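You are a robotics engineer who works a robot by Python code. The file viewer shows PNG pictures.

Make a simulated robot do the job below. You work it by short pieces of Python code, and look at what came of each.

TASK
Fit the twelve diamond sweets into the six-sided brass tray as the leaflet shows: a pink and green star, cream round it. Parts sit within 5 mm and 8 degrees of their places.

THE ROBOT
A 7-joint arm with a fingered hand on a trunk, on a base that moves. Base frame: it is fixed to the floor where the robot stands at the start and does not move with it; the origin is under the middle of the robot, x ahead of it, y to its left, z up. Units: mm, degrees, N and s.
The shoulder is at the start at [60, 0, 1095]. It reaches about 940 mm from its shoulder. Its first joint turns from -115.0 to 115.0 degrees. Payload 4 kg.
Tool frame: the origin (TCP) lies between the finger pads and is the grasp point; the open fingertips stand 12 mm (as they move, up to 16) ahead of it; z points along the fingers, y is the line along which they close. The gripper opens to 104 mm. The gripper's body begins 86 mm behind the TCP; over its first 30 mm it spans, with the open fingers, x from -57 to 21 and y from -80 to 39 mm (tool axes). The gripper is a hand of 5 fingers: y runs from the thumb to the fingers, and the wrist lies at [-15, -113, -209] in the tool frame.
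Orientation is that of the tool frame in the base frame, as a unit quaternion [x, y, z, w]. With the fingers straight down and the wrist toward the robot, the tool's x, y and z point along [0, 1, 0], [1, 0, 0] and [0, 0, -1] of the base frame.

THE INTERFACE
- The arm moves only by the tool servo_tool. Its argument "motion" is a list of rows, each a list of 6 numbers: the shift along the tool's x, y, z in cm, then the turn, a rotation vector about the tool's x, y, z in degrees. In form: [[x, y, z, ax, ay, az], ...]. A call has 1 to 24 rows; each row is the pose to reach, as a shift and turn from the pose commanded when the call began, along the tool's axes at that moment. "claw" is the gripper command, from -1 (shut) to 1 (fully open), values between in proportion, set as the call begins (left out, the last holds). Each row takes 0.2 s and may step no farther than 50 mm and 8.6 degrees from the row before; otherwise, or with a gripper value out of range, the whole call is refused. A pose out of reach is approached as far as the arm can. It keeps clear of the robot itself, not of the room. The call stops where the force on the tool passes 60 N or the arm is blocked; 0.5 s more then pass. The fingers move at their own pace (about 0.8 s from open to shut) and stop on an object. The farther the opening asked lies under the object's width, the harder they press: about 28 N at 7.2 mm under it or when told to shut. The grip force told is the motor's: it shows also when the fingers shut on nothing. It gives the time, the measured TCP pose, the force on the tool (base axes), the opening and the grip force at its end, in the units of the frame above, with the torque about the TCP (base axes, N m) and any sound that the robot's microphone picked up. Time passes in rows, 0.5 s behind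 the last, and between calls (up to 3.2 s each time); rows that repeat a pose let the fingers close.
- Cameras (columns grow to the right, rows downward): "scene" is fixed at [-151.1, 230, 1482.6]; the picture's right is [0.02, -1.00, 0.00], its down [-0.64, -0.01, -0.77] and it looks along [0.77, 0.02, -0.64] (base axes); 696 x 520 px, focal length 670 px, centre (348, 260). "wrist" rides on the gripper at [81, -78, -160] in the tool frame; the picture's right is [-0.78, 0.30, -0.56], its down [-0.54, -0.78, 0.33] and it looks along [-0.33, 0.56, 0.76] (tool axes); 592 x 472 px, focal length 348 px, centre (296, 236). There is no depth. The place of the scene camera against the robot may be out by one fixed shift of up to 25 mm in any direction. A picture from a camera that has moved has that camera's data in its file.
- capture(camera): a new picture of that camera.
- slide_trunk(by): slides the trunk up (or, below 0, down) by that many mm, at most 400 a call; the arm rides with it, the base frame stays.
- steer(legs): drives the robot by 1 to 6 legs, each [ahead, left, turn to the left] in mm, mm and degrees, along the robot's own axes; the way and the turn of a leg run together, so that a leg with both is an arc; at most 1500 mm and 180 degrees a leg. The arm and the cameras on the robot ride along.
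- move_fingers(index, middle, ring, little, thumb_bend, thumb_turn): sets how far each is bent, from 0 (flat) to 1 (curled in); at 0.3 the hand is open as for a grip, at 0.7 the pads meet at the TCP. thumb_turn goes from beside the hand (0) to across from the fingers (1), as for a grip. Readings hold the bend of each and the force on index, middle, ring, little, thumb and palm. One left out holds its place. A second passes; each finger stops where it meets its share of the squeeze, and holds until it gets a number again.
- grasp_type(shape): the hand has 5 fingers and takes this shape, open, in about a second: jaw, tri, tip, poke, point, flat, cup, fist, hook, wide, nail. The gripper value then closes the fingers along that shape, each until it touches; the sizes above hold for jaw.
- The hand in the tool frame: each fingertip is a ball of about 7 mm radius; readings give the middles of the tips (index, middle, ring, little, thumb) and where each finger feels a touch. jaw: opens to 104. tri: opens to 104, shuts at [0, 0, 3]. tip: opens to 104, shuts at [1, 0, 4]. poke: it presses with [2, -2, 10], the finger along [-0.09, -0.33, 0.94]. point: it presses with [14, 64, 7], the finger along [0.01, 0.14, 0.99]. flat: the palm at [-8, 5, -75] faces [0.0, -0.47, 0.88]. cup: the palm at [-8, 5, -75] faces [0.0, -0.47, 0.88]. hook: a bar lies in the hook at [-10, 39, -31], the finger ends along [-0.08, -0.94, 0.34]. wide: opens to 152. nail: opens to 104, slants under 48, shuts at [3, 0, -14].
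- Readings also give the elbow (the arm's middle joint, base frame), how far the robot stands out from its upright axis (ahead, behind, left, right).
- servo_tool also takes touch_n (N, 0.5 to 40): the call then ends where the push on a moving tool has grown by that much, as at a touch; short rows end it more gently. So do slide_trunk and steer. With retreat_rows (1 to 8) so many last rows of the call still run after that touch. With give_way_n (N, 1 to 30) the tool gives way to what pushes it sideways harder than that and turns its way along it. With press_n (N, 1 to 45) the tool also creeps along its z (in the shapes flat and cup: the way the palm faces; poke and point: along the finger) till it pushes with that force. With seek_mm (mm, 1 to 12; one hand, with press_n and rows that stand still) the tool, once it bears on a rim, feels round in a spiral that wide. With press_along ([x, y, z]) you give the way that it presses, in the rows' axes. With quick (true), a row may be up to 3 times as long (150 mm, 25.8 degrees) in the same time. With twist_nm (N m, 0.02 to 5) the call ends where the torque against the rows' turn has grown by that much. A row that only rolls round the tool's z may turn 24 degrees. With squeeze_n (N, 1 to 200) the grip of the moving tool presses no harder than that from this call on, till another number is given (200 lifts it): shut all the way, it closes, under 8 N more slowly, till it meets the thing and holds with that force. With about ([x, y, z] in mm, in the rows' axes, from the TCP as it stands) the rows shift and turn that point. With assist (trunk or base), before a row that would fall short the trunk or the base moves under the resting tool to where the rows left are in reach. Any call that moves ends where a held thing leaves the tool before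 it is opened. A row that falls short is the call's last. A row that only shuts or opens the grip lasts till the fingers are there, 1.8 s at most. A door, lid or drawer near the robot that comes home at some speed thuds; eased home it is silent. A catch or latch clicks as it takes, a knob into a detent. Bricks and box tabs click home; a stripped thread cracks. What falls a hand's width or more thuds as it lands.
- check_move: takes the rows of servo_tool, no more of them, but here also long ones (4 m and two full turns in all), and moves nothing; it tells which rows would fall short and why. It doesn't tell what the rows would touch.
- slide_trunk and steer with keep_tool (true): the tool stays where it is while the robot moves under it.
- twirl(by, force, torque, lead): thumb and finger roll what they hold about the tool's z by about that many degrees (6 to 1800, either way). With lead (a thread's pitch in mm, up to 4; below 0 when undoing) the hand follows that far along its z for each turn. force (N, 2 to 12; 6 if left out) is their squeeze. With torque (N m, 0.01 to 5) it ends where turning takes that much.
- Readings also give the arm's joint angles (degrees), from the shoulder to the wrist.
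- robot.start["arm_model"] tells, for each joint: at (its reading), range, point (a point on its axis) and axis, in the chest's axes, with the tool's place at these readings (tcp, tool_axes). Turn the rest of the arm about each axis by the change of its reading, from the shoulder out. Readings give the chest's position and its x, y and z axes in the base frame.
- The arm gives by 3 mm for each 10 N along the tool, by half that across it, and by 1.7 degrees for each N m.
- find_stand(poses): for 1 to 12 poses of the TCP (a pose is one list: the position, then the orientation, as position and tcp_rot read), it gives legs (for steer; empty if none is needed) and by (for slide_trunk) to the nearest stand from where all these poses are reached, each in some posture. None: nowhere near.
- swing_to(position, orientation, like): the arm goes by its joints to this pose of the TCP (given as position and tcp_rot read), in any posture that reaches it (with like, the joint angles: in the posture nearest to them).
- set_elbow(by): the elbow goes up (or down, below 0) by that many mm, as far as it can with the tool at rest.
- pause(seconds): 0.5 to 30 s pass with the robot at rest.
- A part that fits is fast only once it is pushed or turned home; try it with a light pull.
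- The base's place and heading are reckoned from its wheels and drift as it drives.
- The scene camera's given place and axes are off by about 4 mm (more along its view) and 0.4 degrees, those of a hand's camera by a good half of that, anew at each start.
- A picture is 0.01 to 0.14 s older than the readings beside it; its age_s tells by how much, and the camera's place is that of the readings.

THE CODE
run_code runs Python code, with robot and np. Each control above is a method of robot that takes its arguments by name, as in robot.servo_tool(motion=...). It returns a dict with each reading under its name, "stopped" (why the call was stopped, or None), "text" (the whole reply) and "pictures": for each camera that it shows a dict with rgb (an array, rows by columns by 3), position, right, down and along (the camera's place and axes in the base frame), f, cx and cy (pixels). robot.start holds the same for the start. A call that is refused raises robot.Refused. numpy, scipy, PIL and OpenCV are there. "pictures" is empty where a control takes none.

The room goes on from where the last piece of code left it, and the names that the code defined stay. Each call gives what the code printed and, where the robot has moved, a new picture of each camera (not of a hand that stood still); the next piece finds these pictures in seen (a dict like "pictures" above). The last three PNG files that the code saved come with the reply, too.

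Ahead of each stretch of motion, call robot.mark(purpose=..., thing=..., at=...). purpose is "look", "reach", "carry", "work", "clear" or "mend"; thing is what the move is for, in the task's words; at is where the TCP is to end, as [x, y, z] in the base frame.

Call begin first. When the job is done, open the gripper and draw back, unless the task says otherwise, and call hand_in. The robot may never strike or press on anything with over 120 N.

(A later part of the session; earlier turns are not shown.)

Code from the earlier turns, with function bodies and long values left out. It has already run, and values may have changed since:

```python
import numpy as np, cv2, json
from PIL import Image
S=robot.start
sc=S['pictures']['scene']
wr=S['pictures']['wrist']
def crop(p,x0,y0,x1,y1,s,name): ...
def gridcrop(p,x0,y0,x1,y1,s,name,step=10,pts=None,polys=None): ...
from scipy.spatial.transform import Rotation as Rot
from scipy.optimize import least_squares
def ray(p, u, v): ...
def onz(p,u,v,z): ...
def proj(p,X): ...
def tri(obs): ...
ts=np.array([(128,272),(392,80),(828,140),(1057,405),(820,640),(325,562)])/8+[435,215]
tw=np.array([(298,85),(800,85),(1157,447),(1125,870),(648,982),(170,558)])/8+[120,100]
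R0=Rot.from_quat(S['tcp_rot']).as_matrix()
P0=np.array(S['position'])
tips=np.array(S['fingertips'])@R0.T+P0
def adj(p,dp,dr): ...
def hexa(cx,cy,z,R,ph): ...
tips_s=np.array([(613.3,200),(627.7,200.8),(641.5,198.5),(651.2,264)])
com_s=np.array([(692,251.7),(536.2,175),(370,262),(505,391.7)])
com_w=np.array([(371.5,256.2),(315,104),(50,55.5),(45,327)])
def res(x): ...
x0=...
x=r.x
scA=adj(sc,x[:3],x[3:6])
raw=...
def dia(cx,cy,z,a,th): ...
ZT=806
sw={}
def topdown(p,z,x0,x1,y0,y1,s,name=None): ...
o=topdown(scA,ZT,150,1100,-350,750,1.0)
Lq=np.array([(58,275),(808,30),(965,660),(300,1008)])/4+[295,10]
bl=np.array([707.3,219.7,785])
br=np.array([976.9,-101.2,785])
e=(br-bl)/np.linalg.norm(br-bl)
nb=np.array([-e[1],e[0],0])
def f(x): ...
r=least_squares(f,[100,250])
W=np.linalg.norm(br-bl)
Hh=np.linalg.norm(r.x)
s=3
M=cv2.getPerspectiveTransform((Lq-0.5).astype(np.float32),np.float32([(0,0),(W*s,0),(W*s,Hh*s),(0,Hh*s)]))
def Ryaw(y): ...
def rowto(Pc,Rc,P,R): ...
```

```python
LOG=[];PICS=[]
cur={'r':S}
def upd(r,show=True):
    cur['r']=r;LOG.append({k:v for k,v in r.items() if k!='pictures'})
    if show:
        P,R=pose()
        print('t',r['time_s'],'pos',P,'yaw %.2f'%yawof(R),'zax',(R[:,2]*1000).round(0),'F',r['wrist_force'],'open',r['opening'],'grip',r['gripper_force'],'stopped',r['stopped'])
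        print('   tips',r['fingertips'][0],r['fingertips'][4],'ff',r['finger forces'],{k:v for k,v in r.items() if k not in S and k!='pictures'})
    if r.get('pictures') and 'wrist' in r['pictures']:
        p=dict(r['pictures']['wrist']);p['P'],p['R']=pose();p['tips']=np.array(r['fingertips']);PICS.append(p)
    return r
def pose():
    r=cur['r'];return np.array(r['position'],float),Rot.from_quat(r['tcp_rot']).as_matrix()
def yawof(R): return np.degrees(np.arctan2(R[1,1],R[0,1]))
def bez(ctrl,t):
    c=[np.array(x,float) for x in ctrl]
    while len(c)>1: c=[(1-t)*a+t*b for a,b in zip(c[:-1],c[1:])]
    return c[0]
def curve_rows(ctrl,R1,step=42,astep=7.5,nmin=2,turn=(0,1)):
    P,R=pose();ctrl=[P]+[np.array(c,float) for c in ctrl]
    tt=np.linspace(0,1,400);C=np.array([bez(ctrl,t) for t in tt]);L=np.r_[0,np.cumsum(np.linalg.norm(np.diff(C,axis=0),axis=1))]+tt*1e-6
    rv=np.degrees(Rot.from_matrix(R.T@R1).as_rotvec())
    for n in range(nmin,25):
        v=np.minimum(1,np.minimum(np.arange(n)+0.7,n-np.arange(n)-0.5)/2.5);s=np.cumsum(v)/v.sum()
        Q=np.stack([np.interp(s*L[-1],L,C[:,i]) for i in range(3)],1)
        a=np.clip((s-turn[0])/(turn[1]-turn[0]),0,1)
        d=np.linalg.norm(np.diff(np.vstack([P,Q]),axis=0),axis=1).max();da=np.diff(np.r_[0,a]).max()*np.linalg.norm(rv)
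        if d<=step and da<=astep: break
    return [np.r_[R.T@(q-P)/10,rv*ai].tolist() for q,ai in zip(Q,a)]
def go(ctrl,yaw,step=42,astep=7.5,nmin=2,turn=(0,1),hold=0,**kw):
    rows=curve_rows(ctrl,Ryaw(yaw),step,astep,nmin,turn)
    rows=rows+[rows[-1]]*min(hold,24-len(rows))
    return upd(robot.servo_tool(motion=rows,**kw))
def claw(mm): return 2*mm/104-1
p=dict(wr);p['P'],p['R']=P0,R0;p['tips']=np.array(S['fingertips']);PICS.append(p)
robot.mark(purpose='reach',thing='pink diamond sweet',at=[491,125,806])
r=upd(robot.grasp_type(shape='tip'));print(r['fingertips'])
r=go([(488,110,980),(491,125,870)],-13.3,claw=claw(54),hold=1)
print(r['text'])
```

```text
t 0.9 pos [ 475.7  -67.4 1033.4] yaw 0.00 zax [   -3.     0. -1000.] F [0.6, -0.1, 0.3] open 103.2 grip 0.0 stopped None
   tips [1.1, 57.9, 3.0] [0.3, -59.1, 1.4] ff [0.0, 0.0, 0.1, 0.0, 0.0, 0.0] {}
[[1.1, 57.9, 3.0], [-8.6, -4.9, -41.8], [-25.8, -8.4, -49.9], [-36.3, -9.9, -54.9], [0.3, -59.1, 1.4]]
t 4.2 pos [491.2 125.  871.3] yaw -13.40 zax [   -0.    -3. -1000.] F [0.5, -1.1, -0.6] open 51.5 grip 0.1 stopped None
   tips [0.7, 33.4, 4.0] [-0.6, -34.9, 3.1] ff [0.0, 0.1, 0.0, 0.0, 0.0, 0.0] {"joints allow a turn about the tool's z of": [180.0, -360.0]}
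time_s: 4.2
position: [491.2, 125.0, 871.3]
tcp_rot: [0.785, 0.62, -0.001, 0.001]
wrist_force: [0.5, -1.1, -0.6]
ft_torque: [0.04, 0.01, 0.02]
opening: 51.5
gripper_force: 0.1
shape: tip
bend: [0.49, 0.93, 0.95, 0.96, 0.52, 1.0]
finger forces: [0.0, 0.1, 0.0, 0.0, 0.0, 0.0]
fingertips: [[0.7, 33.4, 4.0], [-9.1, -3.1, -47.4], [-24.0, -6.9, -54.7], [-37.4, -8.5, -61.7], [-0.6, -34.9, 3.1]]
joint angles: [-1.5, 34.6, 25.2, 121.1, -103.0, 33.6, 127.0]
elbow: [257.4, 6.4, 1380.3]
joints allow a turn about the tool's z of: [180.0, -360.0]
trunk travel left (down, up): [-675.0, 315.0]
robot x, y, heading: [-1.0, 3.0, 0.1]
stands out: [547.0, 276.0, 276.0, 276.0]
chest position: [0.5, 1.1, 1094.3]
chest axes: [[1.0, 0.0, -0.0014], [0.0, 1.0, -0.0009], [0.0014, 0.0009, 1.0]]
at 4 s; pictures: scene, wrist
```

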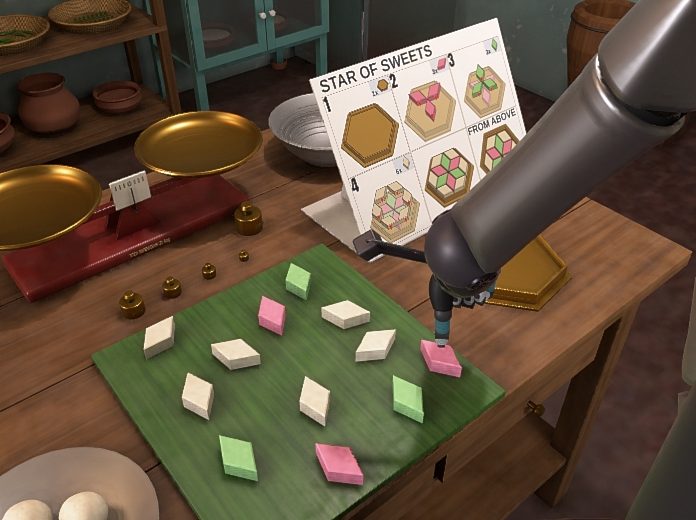

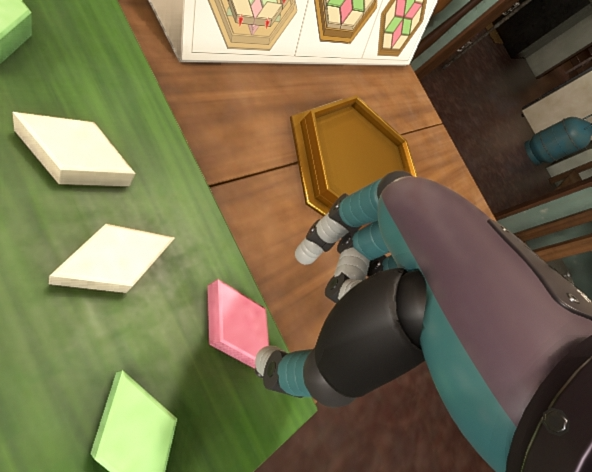

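```python
w1=PICS[-1]
print(w1['R'].T@(w1['position']-w1['P']),PICS[0]['R'].T@(PICS[0]['position']-PICS[0]['P']))
for p in PICS: print(np.round(p['R'].T@np.stack([p['right'],p['down'],p['along']],1),4).tolist(),p['age_s'])
polys=[proj(w1,dia(v[0],v[1],806,41,v[3]))-0.5 for k,v in sw.items() if k in('P2','C1','C2','G2')]
gridcrop(w1,0,100,330,472,3,'a.png',step=20,polys=polys)
gridcrop(w1,190,220,350,400,7,'b.png',step=10,pts=proj(w1,w1['tips']@w1['R'].T+w1['P'])-0.5)
gridcrop(w1,275,80,435,230,7,'c.png',step=10,polys=[proj(w1,hexa(697.6,0.9,807,91,78.5))-0.5])
```

```text
[  82.07  -78.93 -160.8 ] [  82.07  -78.93 -160.8 ]
[[-0.7762, -0.5344, -0.3347], [0.2955, -0.7772, 0.5556], [-0.557, 0.3323, 0.7612]] 0.046
at 4 s; pictures: a.png, b.png, c.png
```

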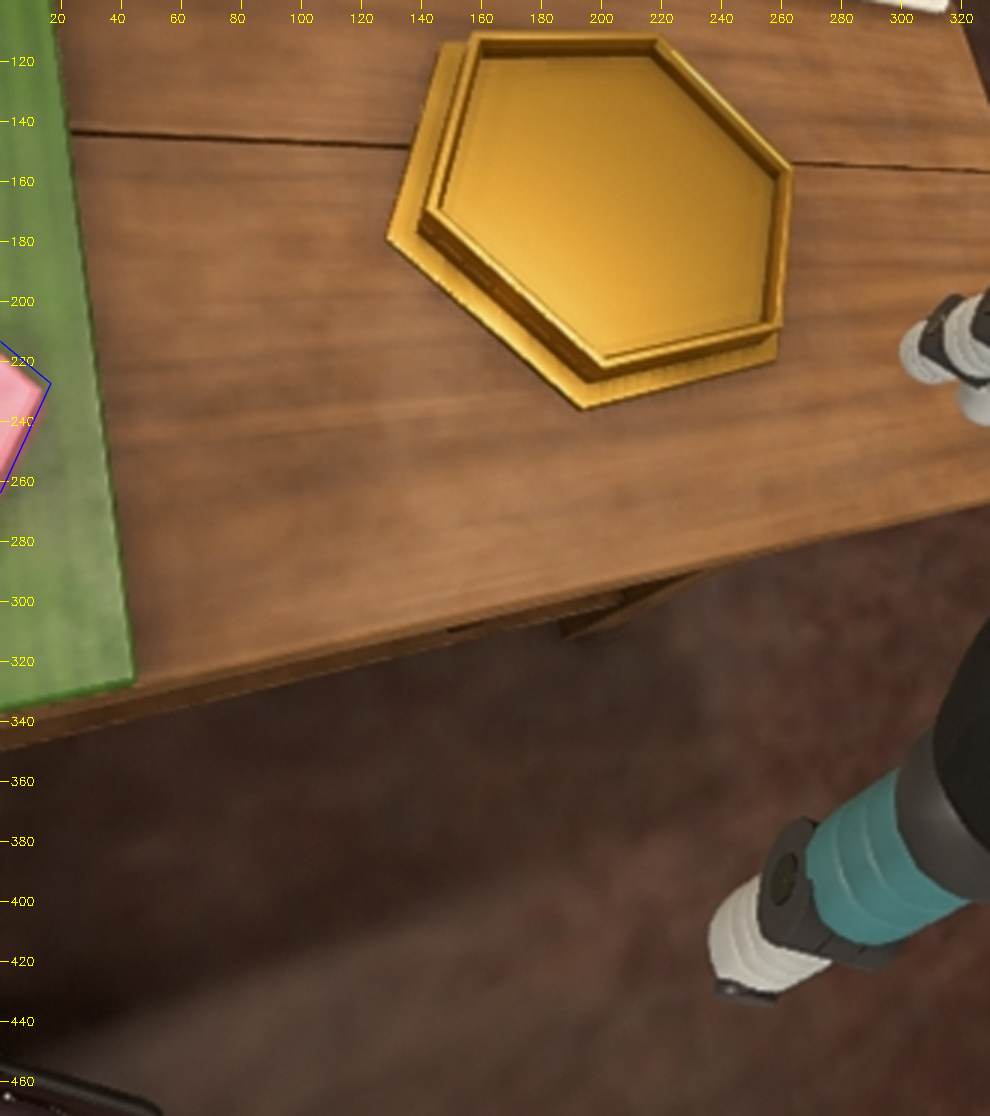

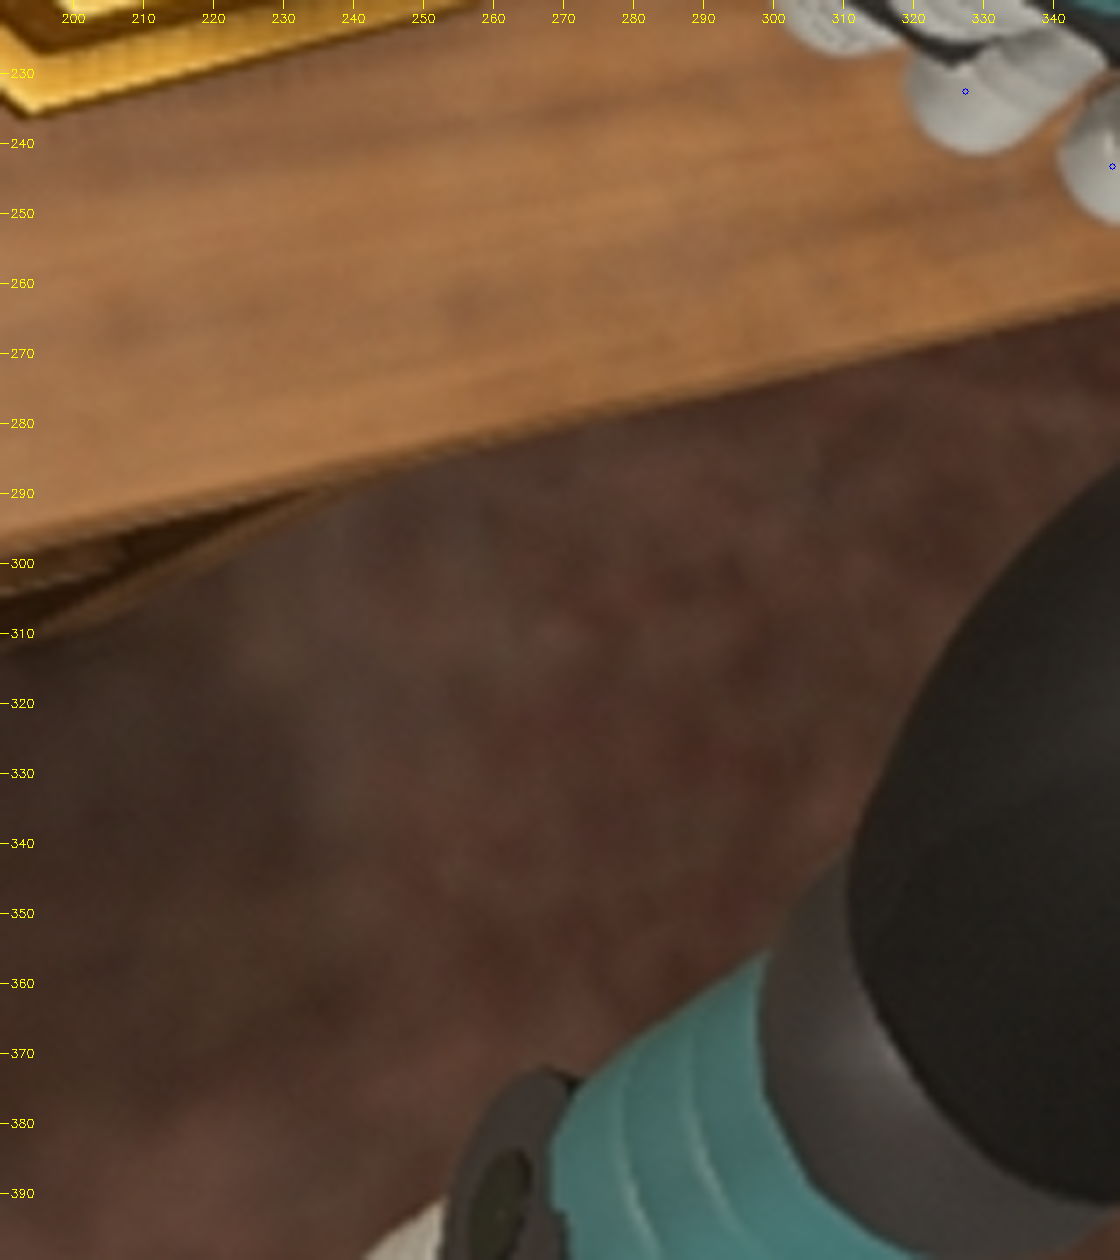

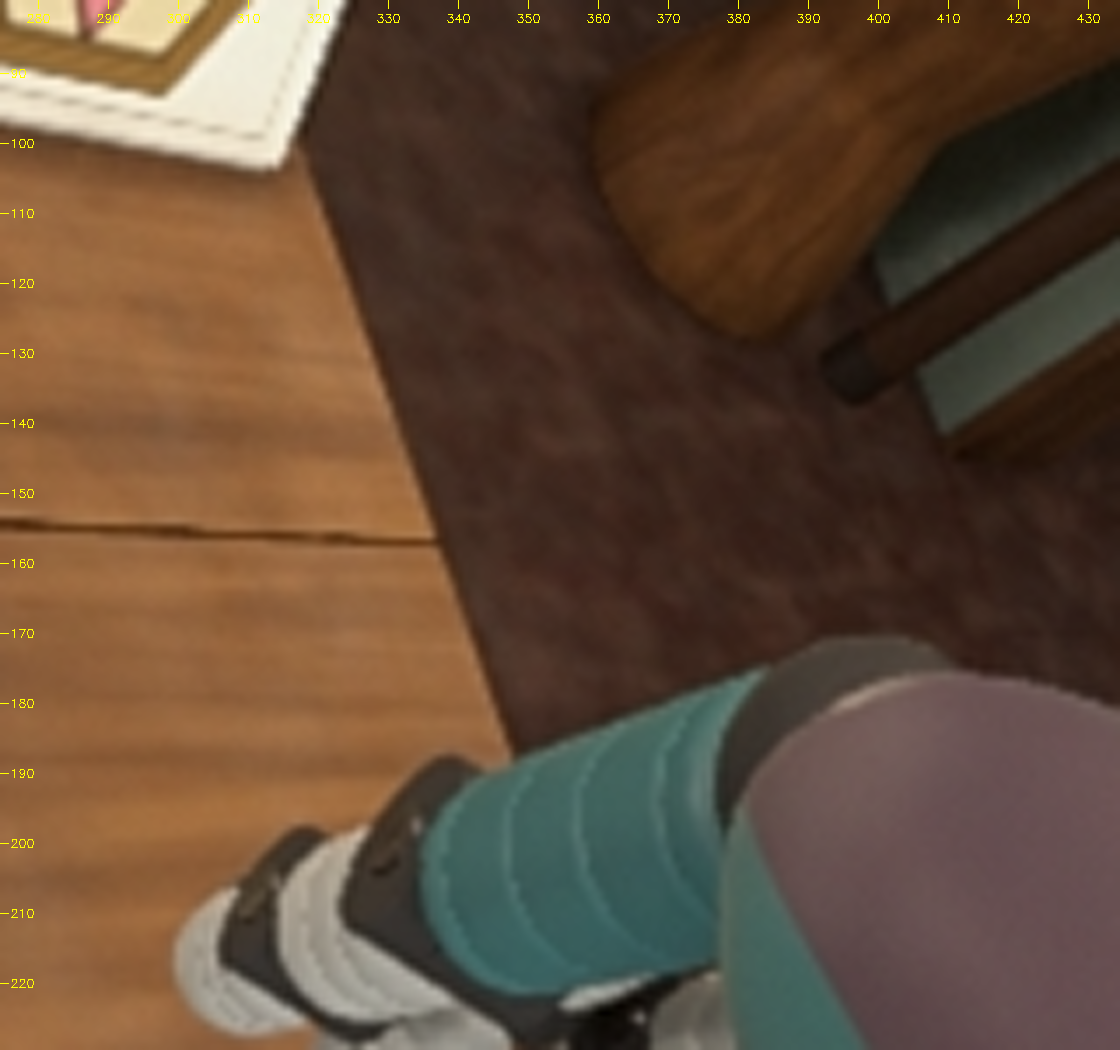

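```python
def snap(cam='wrist'):
    r=robot.capture(camera=cam)
    p=dict(r['pictures'][cam])
    if 'position' in r and 'tcp_rot' in r: cur['r']=r
    p['P'],p['R']=pose();p['tips']=np.array(cur['r']['fingertips'])
    if cam=='wrist': PICS.append(p)
    return p
w1=snap();print(cur['r']['text'][:300])
for p in PICS: print(p['R'].T@(p['position']-p['P']),np.round(p['R'].T@np.stack([p['right'],p['down'],p['along']],1),4).tolist(),p['age_s'])
polys=[proj(w1,dia(v[0],v[1],806,41,v[3]))-0.5 for k,v in sw.items() if k in('P2','C1','C2','G2')]
gridcrop(w1,0,100,330,472,3,'a.png',step=20,polys=polys)
gridcrop(w1,190,220,350,400,7,'b.png',step=10,pts=proj(w1,w1['tips']@w1['R'].T+w1['P'])-0.5)
gridcrop(w1,275,80,435,230,7,'c.png',step=10,polys=[proj(w1,hexa(697.6,0.9,807,91,78.5))-0.5])
```

```text
time_s: 4.2
position: [491.2, 125.0, 871.3]
tcp_rot: [0.785, 0.62, -0.001, 0.001]
wrist_force: [0.5, -1.1, -0.6]
ft_torque: [0.04, 0.01, 0.02]
opening: 51.5
gripper_force: 0.1
shape: tip
bend: [0.49, 0.93, 0.95, 0.96, 0.52, 1.0]
finger forces: [0.0, 0.1, 0.0, 0.0, 0.0, 0.0]
fingertips: [[0.7, 33.4, 
[  82.07  -78.93 -160.8 ] [[-0.7762, -0.5344, -0.3347], [0.2955, -0.7772, 0.5556], [-0.557, 0.3323, 0.7612]] 0.046
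[  82.11  -77.59 -158.26] [[-0.7763, -0.5352, -0.3329], [0.2955, -0.7756, 0.5578], [-0.5567, 0.3346, 0.7602]] 0.05
at 4 s; pictures: a.png, b.png, c.png
```

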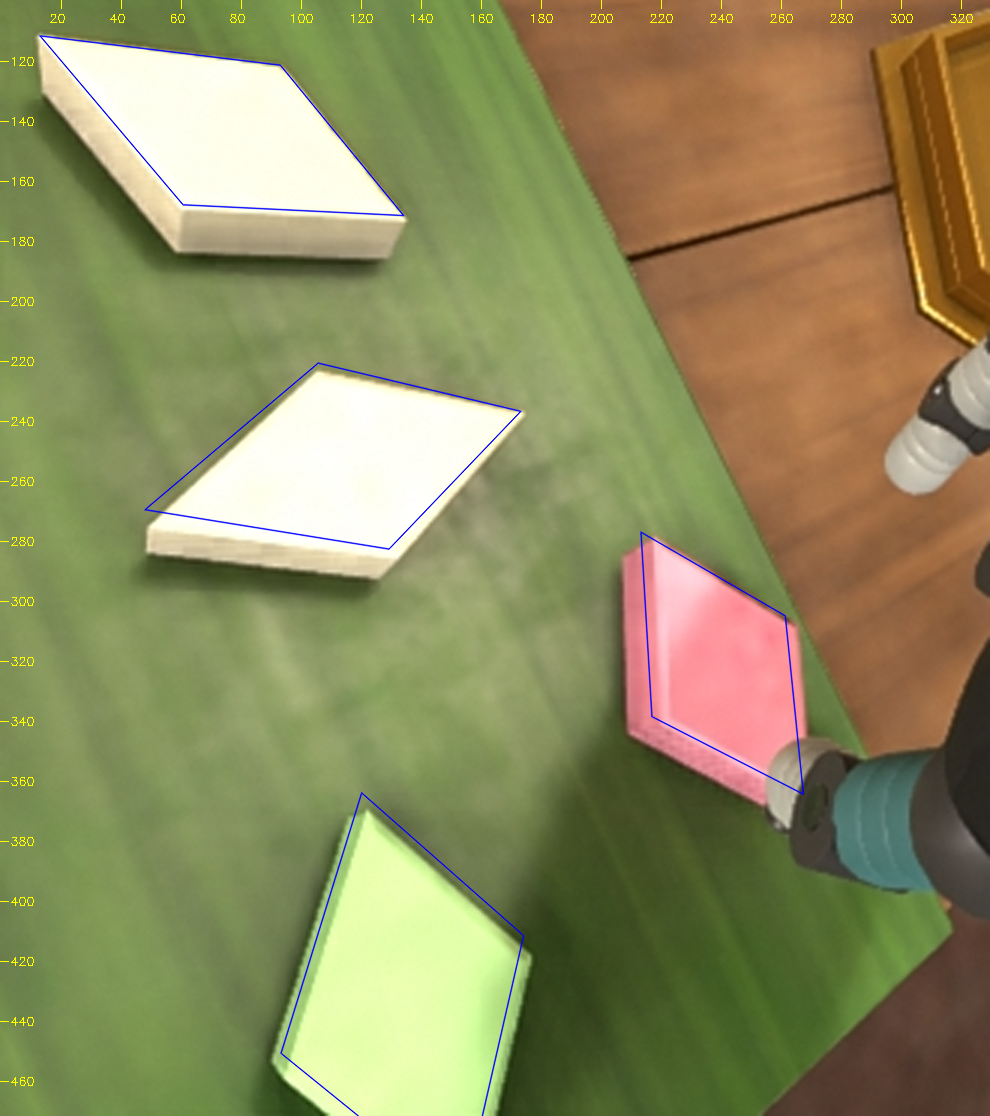

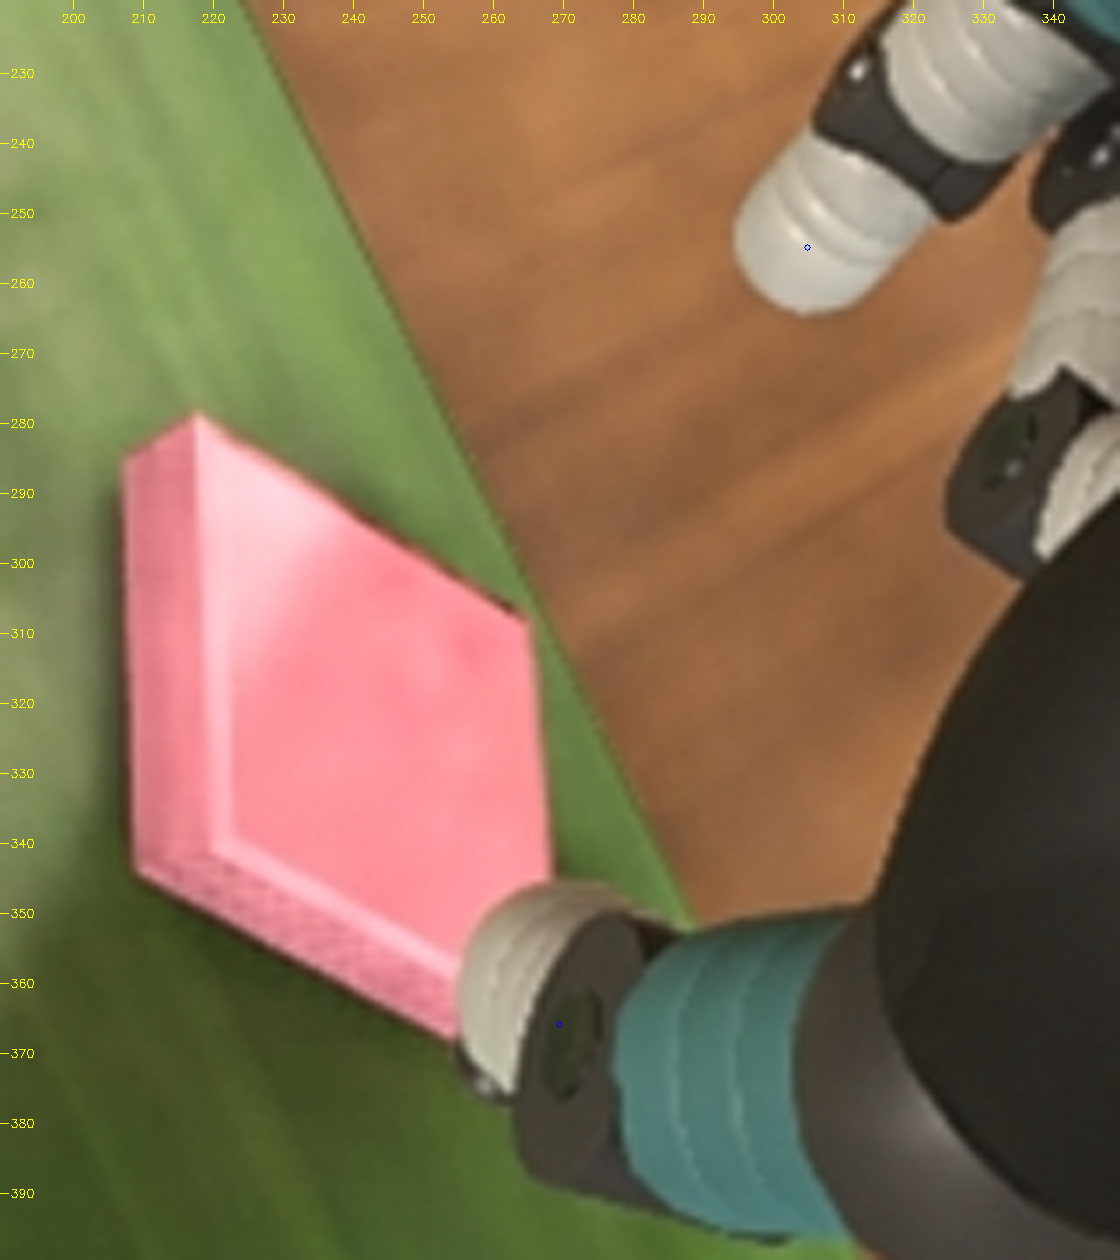

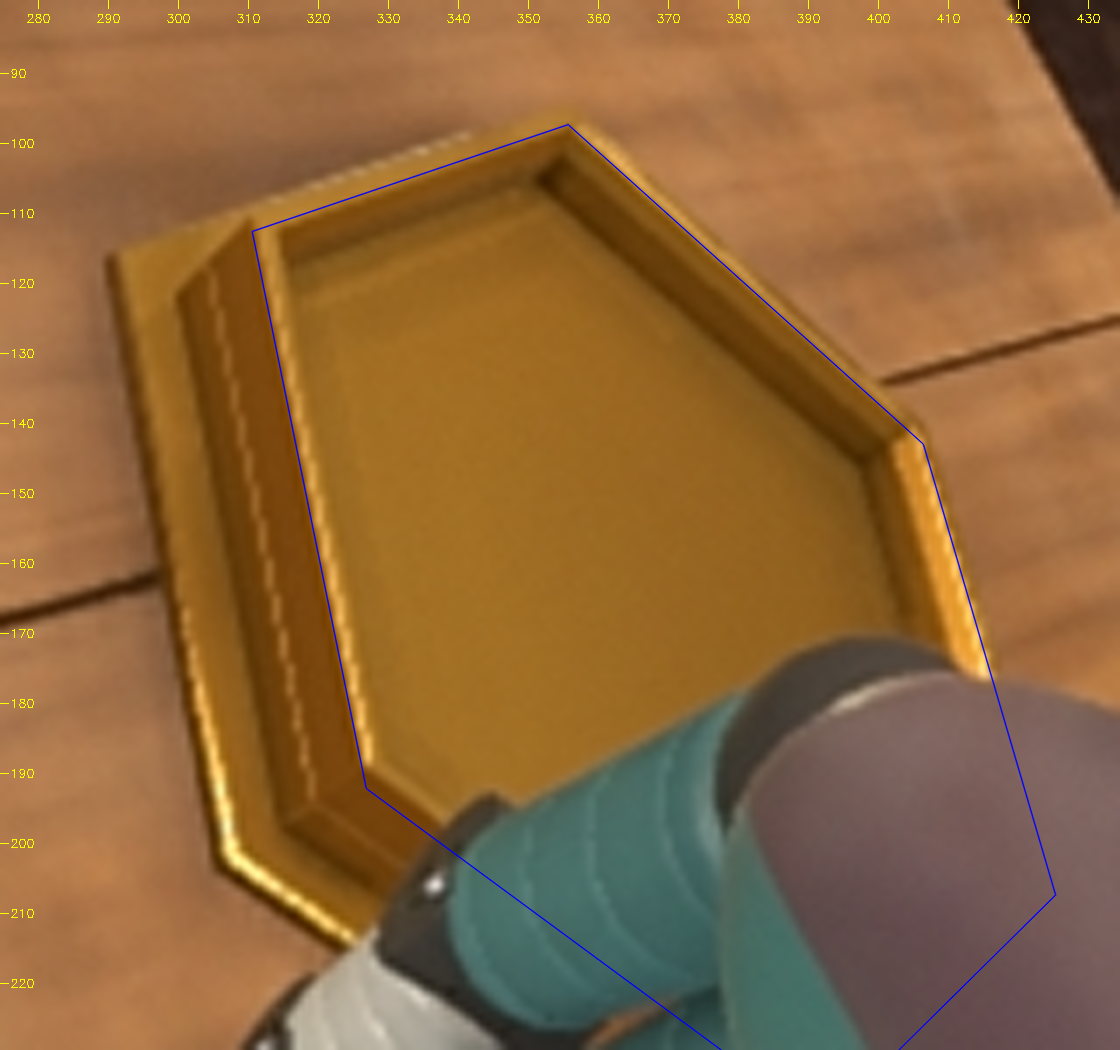

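```python
from scipy.ndimage import map_coordinates, gaussian_filter1d
def camR(p): 
    M=np.stack([p['right'],p['down'],p['along']],1);U,_,Vt=np.linalg.svd(M);return U@Vt
def mkcam(p,pos,Rm):
    q=dict(p);q['position']=np.array(pos);q['right'],q['down'],q['along']=Rm[:,0],Rm[:,1],Rm[:,2];return q
def prism(top,h,up=np.array([0,0,1.])): return np.vstack([top,top-h*up])
def vis_edges(V,C):
    # V: 2n vertices (top ring then bottom ring). returns (i,j,kind) kind: s silhouette, c crease
    n=len(V)//2;c=V.mean(0);fv=[]
    for i in range(n):
        j=(i+1)%n;nn=np.cross(V[j]-V[i],V[i+n]-V[i]);m=(V[i]+V[j]+V[i+n]+V[j+n])/4
        if nn@(m-c)<0: nn=-nn
        fv.append(nn@(C-m)/np.linalg.norm(nn)/np.linalg.norm(C-m))
    E=[]
    for i in range(n):
        j=(i+1)%n
        if fv[i]>0:
            E.append((i+n,j+n,'b'))
            if fv[i]>0.12: E.append((i,j,'c'))
        else: E.append((i,j,'s'))
        if (fv[i]>0)!=(fv[i-1]>0): E.append((i,i+n,'v'))
    return E
def find_edge(p,A,B,search=3,spacing=2.5,thr=6,trim=0.1,mask=None,sign=None):
    if 'f32' not in p: p['f32']=p['rgb'].astype(np.float32)
    im=p['f32'];H,W=im.shape[:2]
    L=np.linalg.norm(B-A)
    if L<5: return np.zeros((0,2)),np.zeros(0),np.zeros(0)
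    e=(B-A)/L;nn=np.array([-e[1],e[0]]);m=max(trim,2.0/L)
    ts=np.linspace(m,1-m,max(2,int(L*(1-2*m)/spacing)));ds=np.arange(-search-2,search+2.01,0.25)
    Pm=A+ts[:,None]*(B-A)
    G=Pm[:,None,None,:]+ds[None,:,None,None]*nn+np.array([-1,0,1.])[None,None,:,None]*e
    pr=np.stack([map_coordinates(im[...,c],[G[...,1]-0.5,G[...,0]-0.5],order=1,mode='nearest').mean(2) for c in range(3)],-1)
    g=gaussian_filter1d(pr,2.0,axis=1,order=1)*4
    mag=np.linalg.norm(g,axis=-1)/1.73 if sign is None else np.maximum(sign*g.mean(-1),0)
    out=[];tt=[];ww=[]
    for i in range(len(ts)):
        u,v=Pm[i]
        if not(3<u<W-3 and 3<v<H-3): continue
        if mask is not None and mask[int(v),int(u)]: continue
        mm=mag[i];pk=np.where((mm[1:-1]>mm[:-2])&(mm[1:-1]>=mm[2:])&(np.abs(ds[1:-1])<=search)&(mm[1:-1]>thr))[0]+1
        if len(pk)==0: continue
        k=pk[np.argmax(mm[pk]*np.exp(-0.5*(ds[pk]/search)**2))]
        d=ds[k]+0.25*0.5*(mm[k-1]-mm[k+1])/(mm[k-1]-2*mm[k]+mm[k+1])
        out.append(Pm[i]+d*nn);tt.append(ts[i]);ww.append(mm[k])
    return np.array(out).reshape(-1,2),np.array(tt),np.array(ww)
def linedist(A,B,Q):
    e=(B-A)/np.linalg.norm(B-A);return (Q-A)@np.array([-e[1],e[0]])
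def handmask(p):
    m=np.zeros((472,592),np.uint8)
    cv2.fillPoly(m,[np.array([(592,472),(592,300),(520,235),(440,175),(400,167),(378,175),(338,190),(322,215),(322,300),(312,345),(298,372),(305,400),(330,412),(420,385),(440,440),(470,472)],np.int32)],1)
    T=p['tips']@p['R'].T+p['P'];uv=proj(p,T)
    cv2.line(m,tuple(int(a) for a in uv[0]),(345,210),1,32)
    cv2.line(m,tuple(int(a) for a in uv[4]),(320,372),1,46)
    return m
def drawfit(p,segs,pts,box,s,name):
    x0,y0,x1,y1=[int(a) for a in box];x0=max(x0,0);y0=max(y0,0)
    o=cv2.resize(np.ascontiguousarray(p['rgb'][y0:y1,x0:x1]),None,fx=s,fy=s,interpolation=cv2.INTER_CUBIC)
    T=lambda q:tuple(int(round(a*16)) for a in((q[0]-x0)*s-0.5,(q[1]-y0)*s-0.5))
    for A,B in segs: cv2.line(o,T(A),T(B),(0,0,255),1,cv2.LINE_AA,4)
    for q in pts: cv2.circle(o,T(q),20,(255,0,0),-1,cv2.LINE_AA,4)
    Image.fromarray(o).save(name)
def fit_free(p,x0,a,h,zt,mask=None,searches=(7,3,2),free_h=False,kinds='sbvc'):
    x=np.array(list(x0)+[a,h],float)
    for se in searches:
        V=prism(dia(x[0],x[1],zt,x[3],x[2]),x[4]);uv=proj(p,V);obs=[]
        for i,j,k in vis_edges(V,p['position']):
            if k not in kinds or (k=='c' and se>3): continue
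            Q,t,w=find_edge(p,uv[i],uv[j],se,mask=mask)
            if len(Q): obs.append((i,j,k,Q))
        def f(y):
            uv=proj(p,prism(dia(y[0],y[1],zt,y[3],y[2]),y[4]))
            return np.concatenate([linedist(uv[i],uv[j],Q)*(0.5 if k=='c' else 1) for i,j,k,Q in obs]+[[(y[3]-a)*(0.3 if free_h else 100),(y[4]-h)*(0.3 if free_h else 100)]])
        r=least_squares(f,x,loss='soft_l1',f_scale=0.3);x=r.x
    return x,obs,np.median(np.abs(r.fun))
m1=handmask(w1);segs=[];pts=[];OB={}
for k in('P2','C1','C2','G2'):
    x,obs,e=fit_free(w1,sw[k][[0,1,3]],41,19.3,806,m1,free_h=True);print(k,x,e.round(2));OB['w1',k]=obs
    uv=proj(w1,prism(dia(x[0],x[1],806,x[3],x[2]),x[4]))
    for i,j,kk,Q in obs: segs.append((uv[i],uv[j]));pts+=list(Q)
drawfit(w1,segs,pts,(0,100,300,472),3.5,'a.png')
segs=[];pts=[]
for k in sw:
    x,obs,e=fit_free(scA,sw[k][[0,1,3]],41,19.3,806,None,searches=(2,1.5),free_h=True);print(k,x,e.round(2));OB['sc',k]=obs
    uv=proj(scA,prism(dia(x[0],x[1],806,x[3],x[2]),x[4]))
    for i,j,kk,Q in obs: segs.append((uv[i],uv[j]));pts+=list(Q)
drawfit(scA,segs,pts,(130,250,480,500),4,'b.png')
```

```text
P2 [489.31 122.12  45.35  41.49  19.63] 0.1
C1 [572.02 255.94  84.18  41.92  19.45] 0.09
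C2 [511.21 211.52 -51.47  41.98  19.11] 0.06
G2 [417.6  170.94  30.64  41.82  19.69] 0.04
G1 [643.73 331.    23.45  41.09  19.3 ] 0.06
P1 [567.91 363.62  28.64  41.26  19.31] 0.06
C1 [572.52 256.33  84.14  41.28  19.32] 0.04
C2 [512.61 212.69 -51.39  41.25  19.13] 0.07
P2 [491.15 124.96  45.05  41.07  19.28] 0.05
C3 [520.22 516.56 -20.33  41.42  19.08] 0.06
C4 [491.02 404.86  76.61  41.22  19.37] 0.06
C5 [418.29 442.35  30.92  41.15  19.45] 0.05
C6 [414.98 292.37  22.97  39.76  20.25] 0.21
G2 [420.24 172.62  29.8   40.49  19.5 ] 0.13
G3 [327.44 376.86  46.72  41.02  19.3 ] 0.04
P3 [322.4  257.78  53.71  40.8   19.44] 0.07
at 4 s; pictures: a.png, b.png
```

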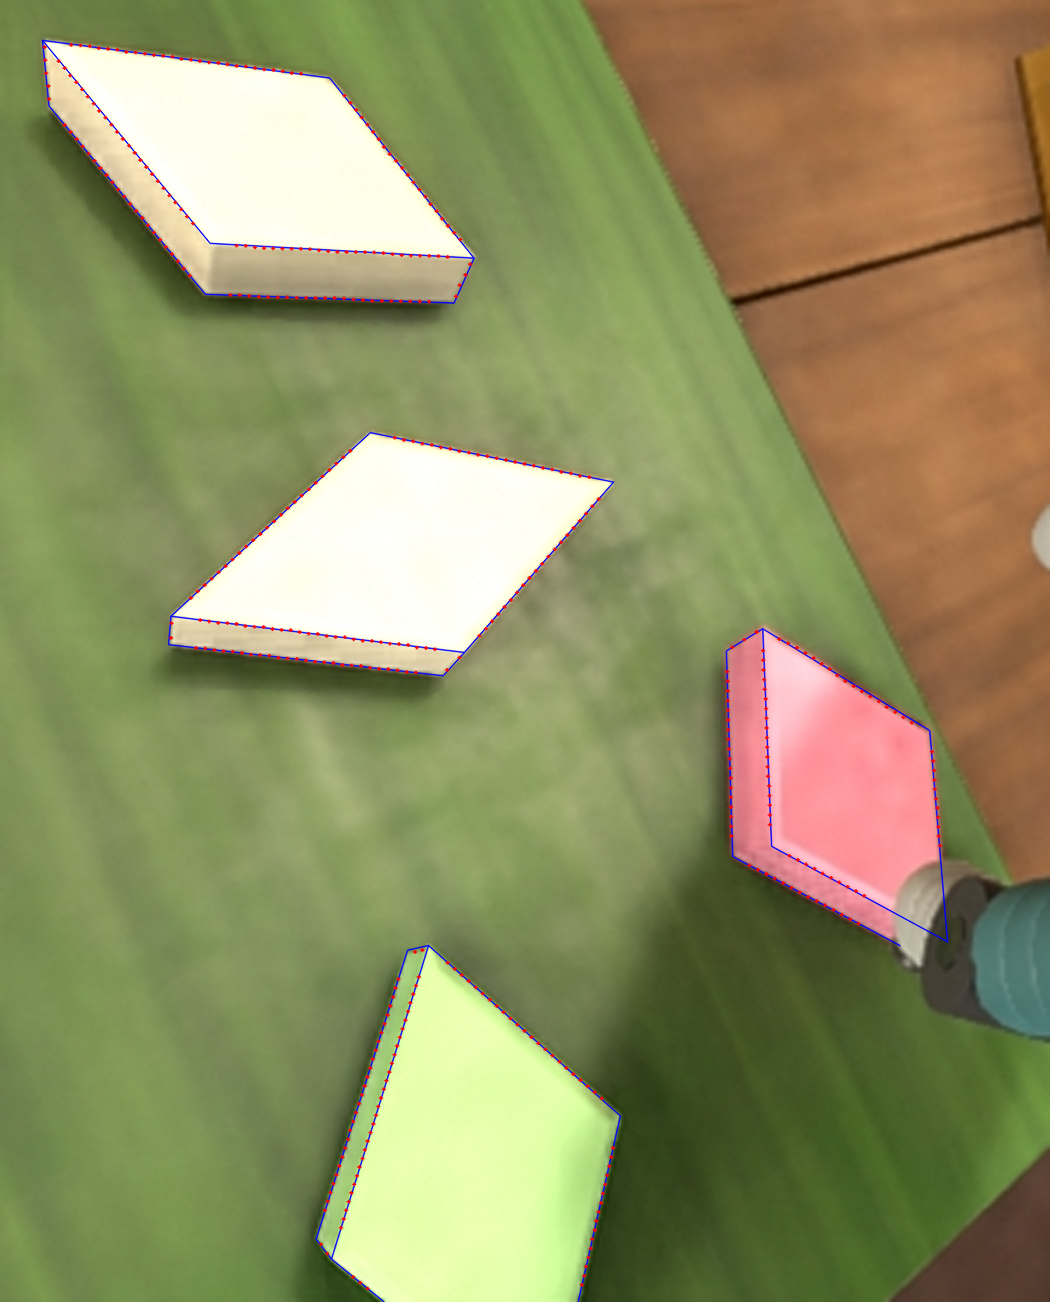

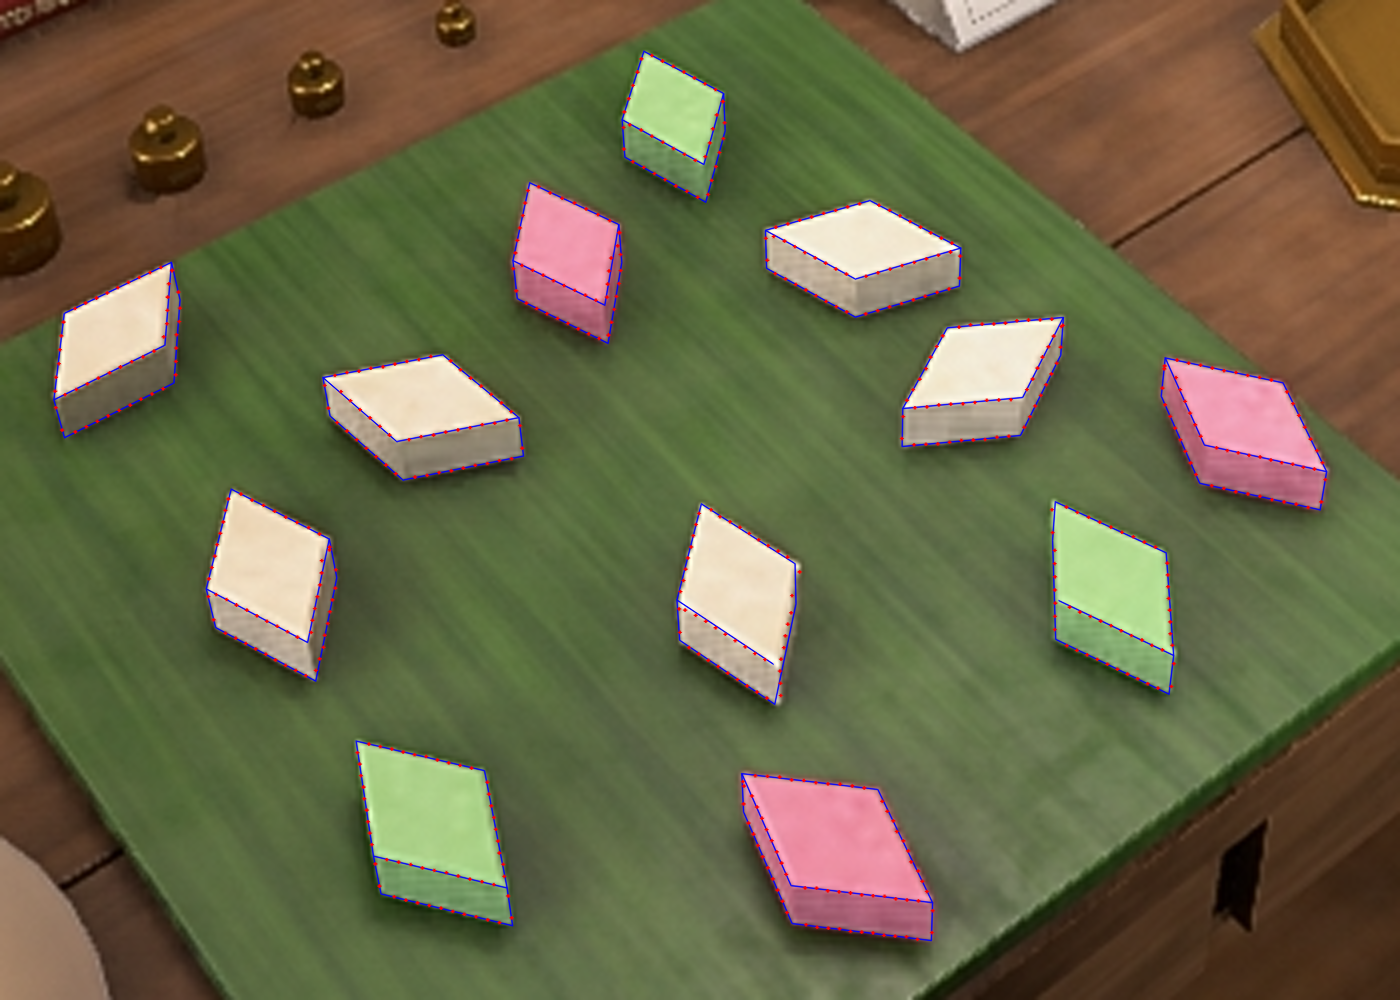

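```python
w0=PICS[0]
MOUNT_P=np.array([81,-78,-160.])
Z=lambda pts,s,o:np.array(pts,float)/s+o
# tray rings: 0 rim outer, 1 flange top outer, 2 wall foot, 3 floor corner, 4 rim inner
tr_obs=[('sc',0,range(6),ts),('w0',0,range(6),tw),
 ('w1',0,[0,2,5],Z([(250,218),(922,432),(363,768)],7,[275,80])),
 ('w1',1,[0,5],Z([(112,252),(225,862)],7,[275,80])),('w1',2,[0,5],Z([(176,297),(287,828)],7,[275,80])),('w1',3,[1,2],Z([(537,182),(862,462)],7,[275,80])),
 ('w0',1,[0,5,4,3],Z([(218,113),(68,636),(595,1090),(1112,960)],8,[120,100])),('w0',2,[5,4],Z([(152,621),(607,1022)],8,[120,100])),
 ('w0',3,[0,1,2],Z([(322,157),(775,152),(1103,480)],8,[120,100])),('w0',4,[0,1,2,5],Z([(322,106),(790,106),(1128,452),(212,555)],8,[120,100])),
 ('sc',1,[0,5,4,3],Z([(62,347),(275,682),(827,762),(1098,503)],8,[435,215])),('sc',2,[0,5,4],Z([(120,352),(312,640),(805,714)],8,[435,215])),('sc',3,[1,2],Z([(392,136),(800,190)],8,[435,215]))]
cp=[('sc',0,com_s[0]),('w0',0,com_w[0]),('sc',1,com_s[1]),('w0',1,com_w[1]),('sc',2,com_s[2]),('w0',2,com_w[2]),('sc',3,com_s[3]),('w0',3,com_w[3]),('w1',3,(317,410.5))]
names=list(sw)
def unpack(x):
    c={'sc':adj(sc,x[:3],x[3:6])}
    for n,p,o in(('w0',w0,12),('w1',w1,18)):
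        c[n]=adj(p,p['R']@x[6:9]+x[o:o+3],p['R']@x[9:12]+x[o+3:o+6])
    return c,x[24:27],x[27:37].reshape(5,2),x[37:40],x[40:52].reshape(4,3),x[52:].reshape(-1,3)
def resBA(x):
    c,T,rings,(a,h,zt),C,W=unpack(x);o=[]
    for n,ring,idx,q in tr_obs: o.append(((proj(c[n],hexa(T[0],T[1],rings[ring,1],rings[ring,0],T[2])[list(idx)])-q)/0.5).ravel())
    for n,i,q in cp: o.append(((proj(c[n],C[i])-q)/1.0).ravel())
    for (n,k),obs in OB.items():
        if n=='sc' and k in('C6','G2'): wt=0.5
        else: wt=1.5
        v=W[names.index(k)];uv=proj(c[n],prism(dia(v[0],v[1],zt,a,v[2]),h))
        for i,j,kk,Q in obs: o.append((linedist(uv[i],uv[j],Q)-0)*wt)
    o.append(((proj(c['sc'],tips[[0,1,2,4]])-tips_s)/1).ravel())
    o+= [x[:3]/15,x[3:6]/0.3,x[6:9]/1.5,x[9:12]/0.2,x[12:15]/0.8,x[15:18]/0.1,x[18:21]/0.8,x[21:24]/0.1,[(rings[4,1]-rings[0,1])*10,(rings[1,1]-rings[2,1])*10,(C[3,2]-(zt-h))/1]]
    return np.concatenate(o)
x0=np.r_[22,8.6,-0.6,np.zeros(21),697.6,0.9,78.5,91,807,103,788,91,788,86,797,87,807,41.3,19.3,806,[750,-315,784,977,-101,785,707,220,785,441,44,789],np.array([sw[k][[0,1,3]] for k in names]).ravel()]
r=least_squares(resBA,x0,loss='soft_l1',f_scale=1.5);xb=r.x;sd=np.sqrt(np.diag(np.linalg.inv(r.jac.T@r.jac)))
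c,T,rings,aht,C,W=unpack(xb)
print(xb[:24].reshape(-1,3));print(T,sd[24:27]);print(rings,sd[27:37]);print(aht,sd[37:40]);print(C)
for k,v in zip(names,W):print(k,v)
print(r.fun[:100].round(1))
```

```text
[[23.9   8.21 -0.95]
 [-0.2  -0.12  0.19]
 [ 0.64  0.03  0.77]
 [ 0.13  0.01  0.16]
 [ 0.38  0.25 -0.17]
 [ 0.07 -0.01 -0.05]
 [-0.38  0.01 -0.04]
 [-0.06  0.06  0.01]]
[701.55  -0.58  78.49] [2.12 1.16 0.2 ]
[[ 91.7  803.4 ]
 [103.09 782.52]
 [ 90.77 782.57]
 [ 83.97 793.74]
 [ 86.66 803.39]] [0.52 2.11 0.58 2.2  0.57 2.2  0.63 2.21 0.64 2.11]
[ 40.79  19.02 810.58] [0.23 0.17 1.94]
[[ 751.72 -316.81  782.31]
 [1001.19 -108.51  769.12]
 [ 710.31  219.51  781.92]
 [ 441.47   43.33  790.73]]
G1 [638.17 329.45  23.3 ]
P1 [563.08 361.79  28.57]
C1 [567.58 255.32  84.06]
C2 [508.33 212.21 -51.65]
P2 [486.81 125.02  45.31]
C3 [515.87 513.49 -20.53]
C4 [486.91 402.69  76.54]
C5 [414.87 439.95  30.91]
C6 [411.5  291.26  23.11]
G2 [416.98 172.83  30.53]
G3 [324.91 375.08  46.71]
P3 [319.88 256.96  53.6 ]
[-0.3  0.8 -2.1 -0.8 -0.3 -0.9  1.2  0.7 -0.3 -0.  -0.2  0.9  0.4  0.5 -1.1  0.1  0.3  0.7 -0.8  0.7  0.2 -0.3  1.7 -0.3  0.3 -0.7 -0.5 -1.   0.5
  0.6  0.7 -0.5  0.5 -0.2  0.2  0.8 -2.5  0.4  0.2 -0.4 -0.   1.4 -1.  -0.5  0.5 -1.3 -0.5  0.4  0.1  0.1  0.3 -0.1 -0.6  0.  -0.   0.2 -1.2 -0.8
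 -0.4 -0.3  0.5  1.1  0.6  0.1  2.3  0.1 -0.3 -0.5 -0.3 -0.1  0.3 -1.5  0.5 -0.2  0.2 -1.6  0.3  0.8  0.3  1.  -2.2  0.9  0.5 -0.4 -0.3 -0.1  0.3
 -0.2 -0.4 -0.1  0.1  0.1  0.  -0.1 -0.  -0.  -0.   0.   0.2 -0.7]
at 4 s; pictures: none, as the robot has not moved
```

```python
gridcrop(w1,165,0,440,110,5,'a.png',step=10)
gridcrop(w0,30,0,350,120,4,'b.png',step=10)
o1=cv2.resize(np.ascontiguousarray(sc['rgb'][360:440,440:530]),None,fx=8,fy=8,interpolation=cv2.INTER_CUBIC)
o2=cv2.resize(np.ascontiguousarray(w0['rgb'][290:370,0:90]),None,fx=8,fy=8,interpolation=cv2.INTER_CUBIC)
o3=cv2.resize(np.ascontiguousarray(w1['rgb'][370:450,260:350]),None,fx=8,fy=8,interpolation=cv2.INTER_CUBIC)
o4=cv2.resize(np.ascontiguousarray(sc['rgb'][210:290,300:390]),None,fx=8,fy=8,interpolation=cv2.INTER_CUBIC)
Image.fromarray(np.vstack([np.hstack([o1,o2]),np.hstack([o3,o4])])).save('c.png')
```

```text
at 4 s; pictures: a.png, b.png, c.png
```

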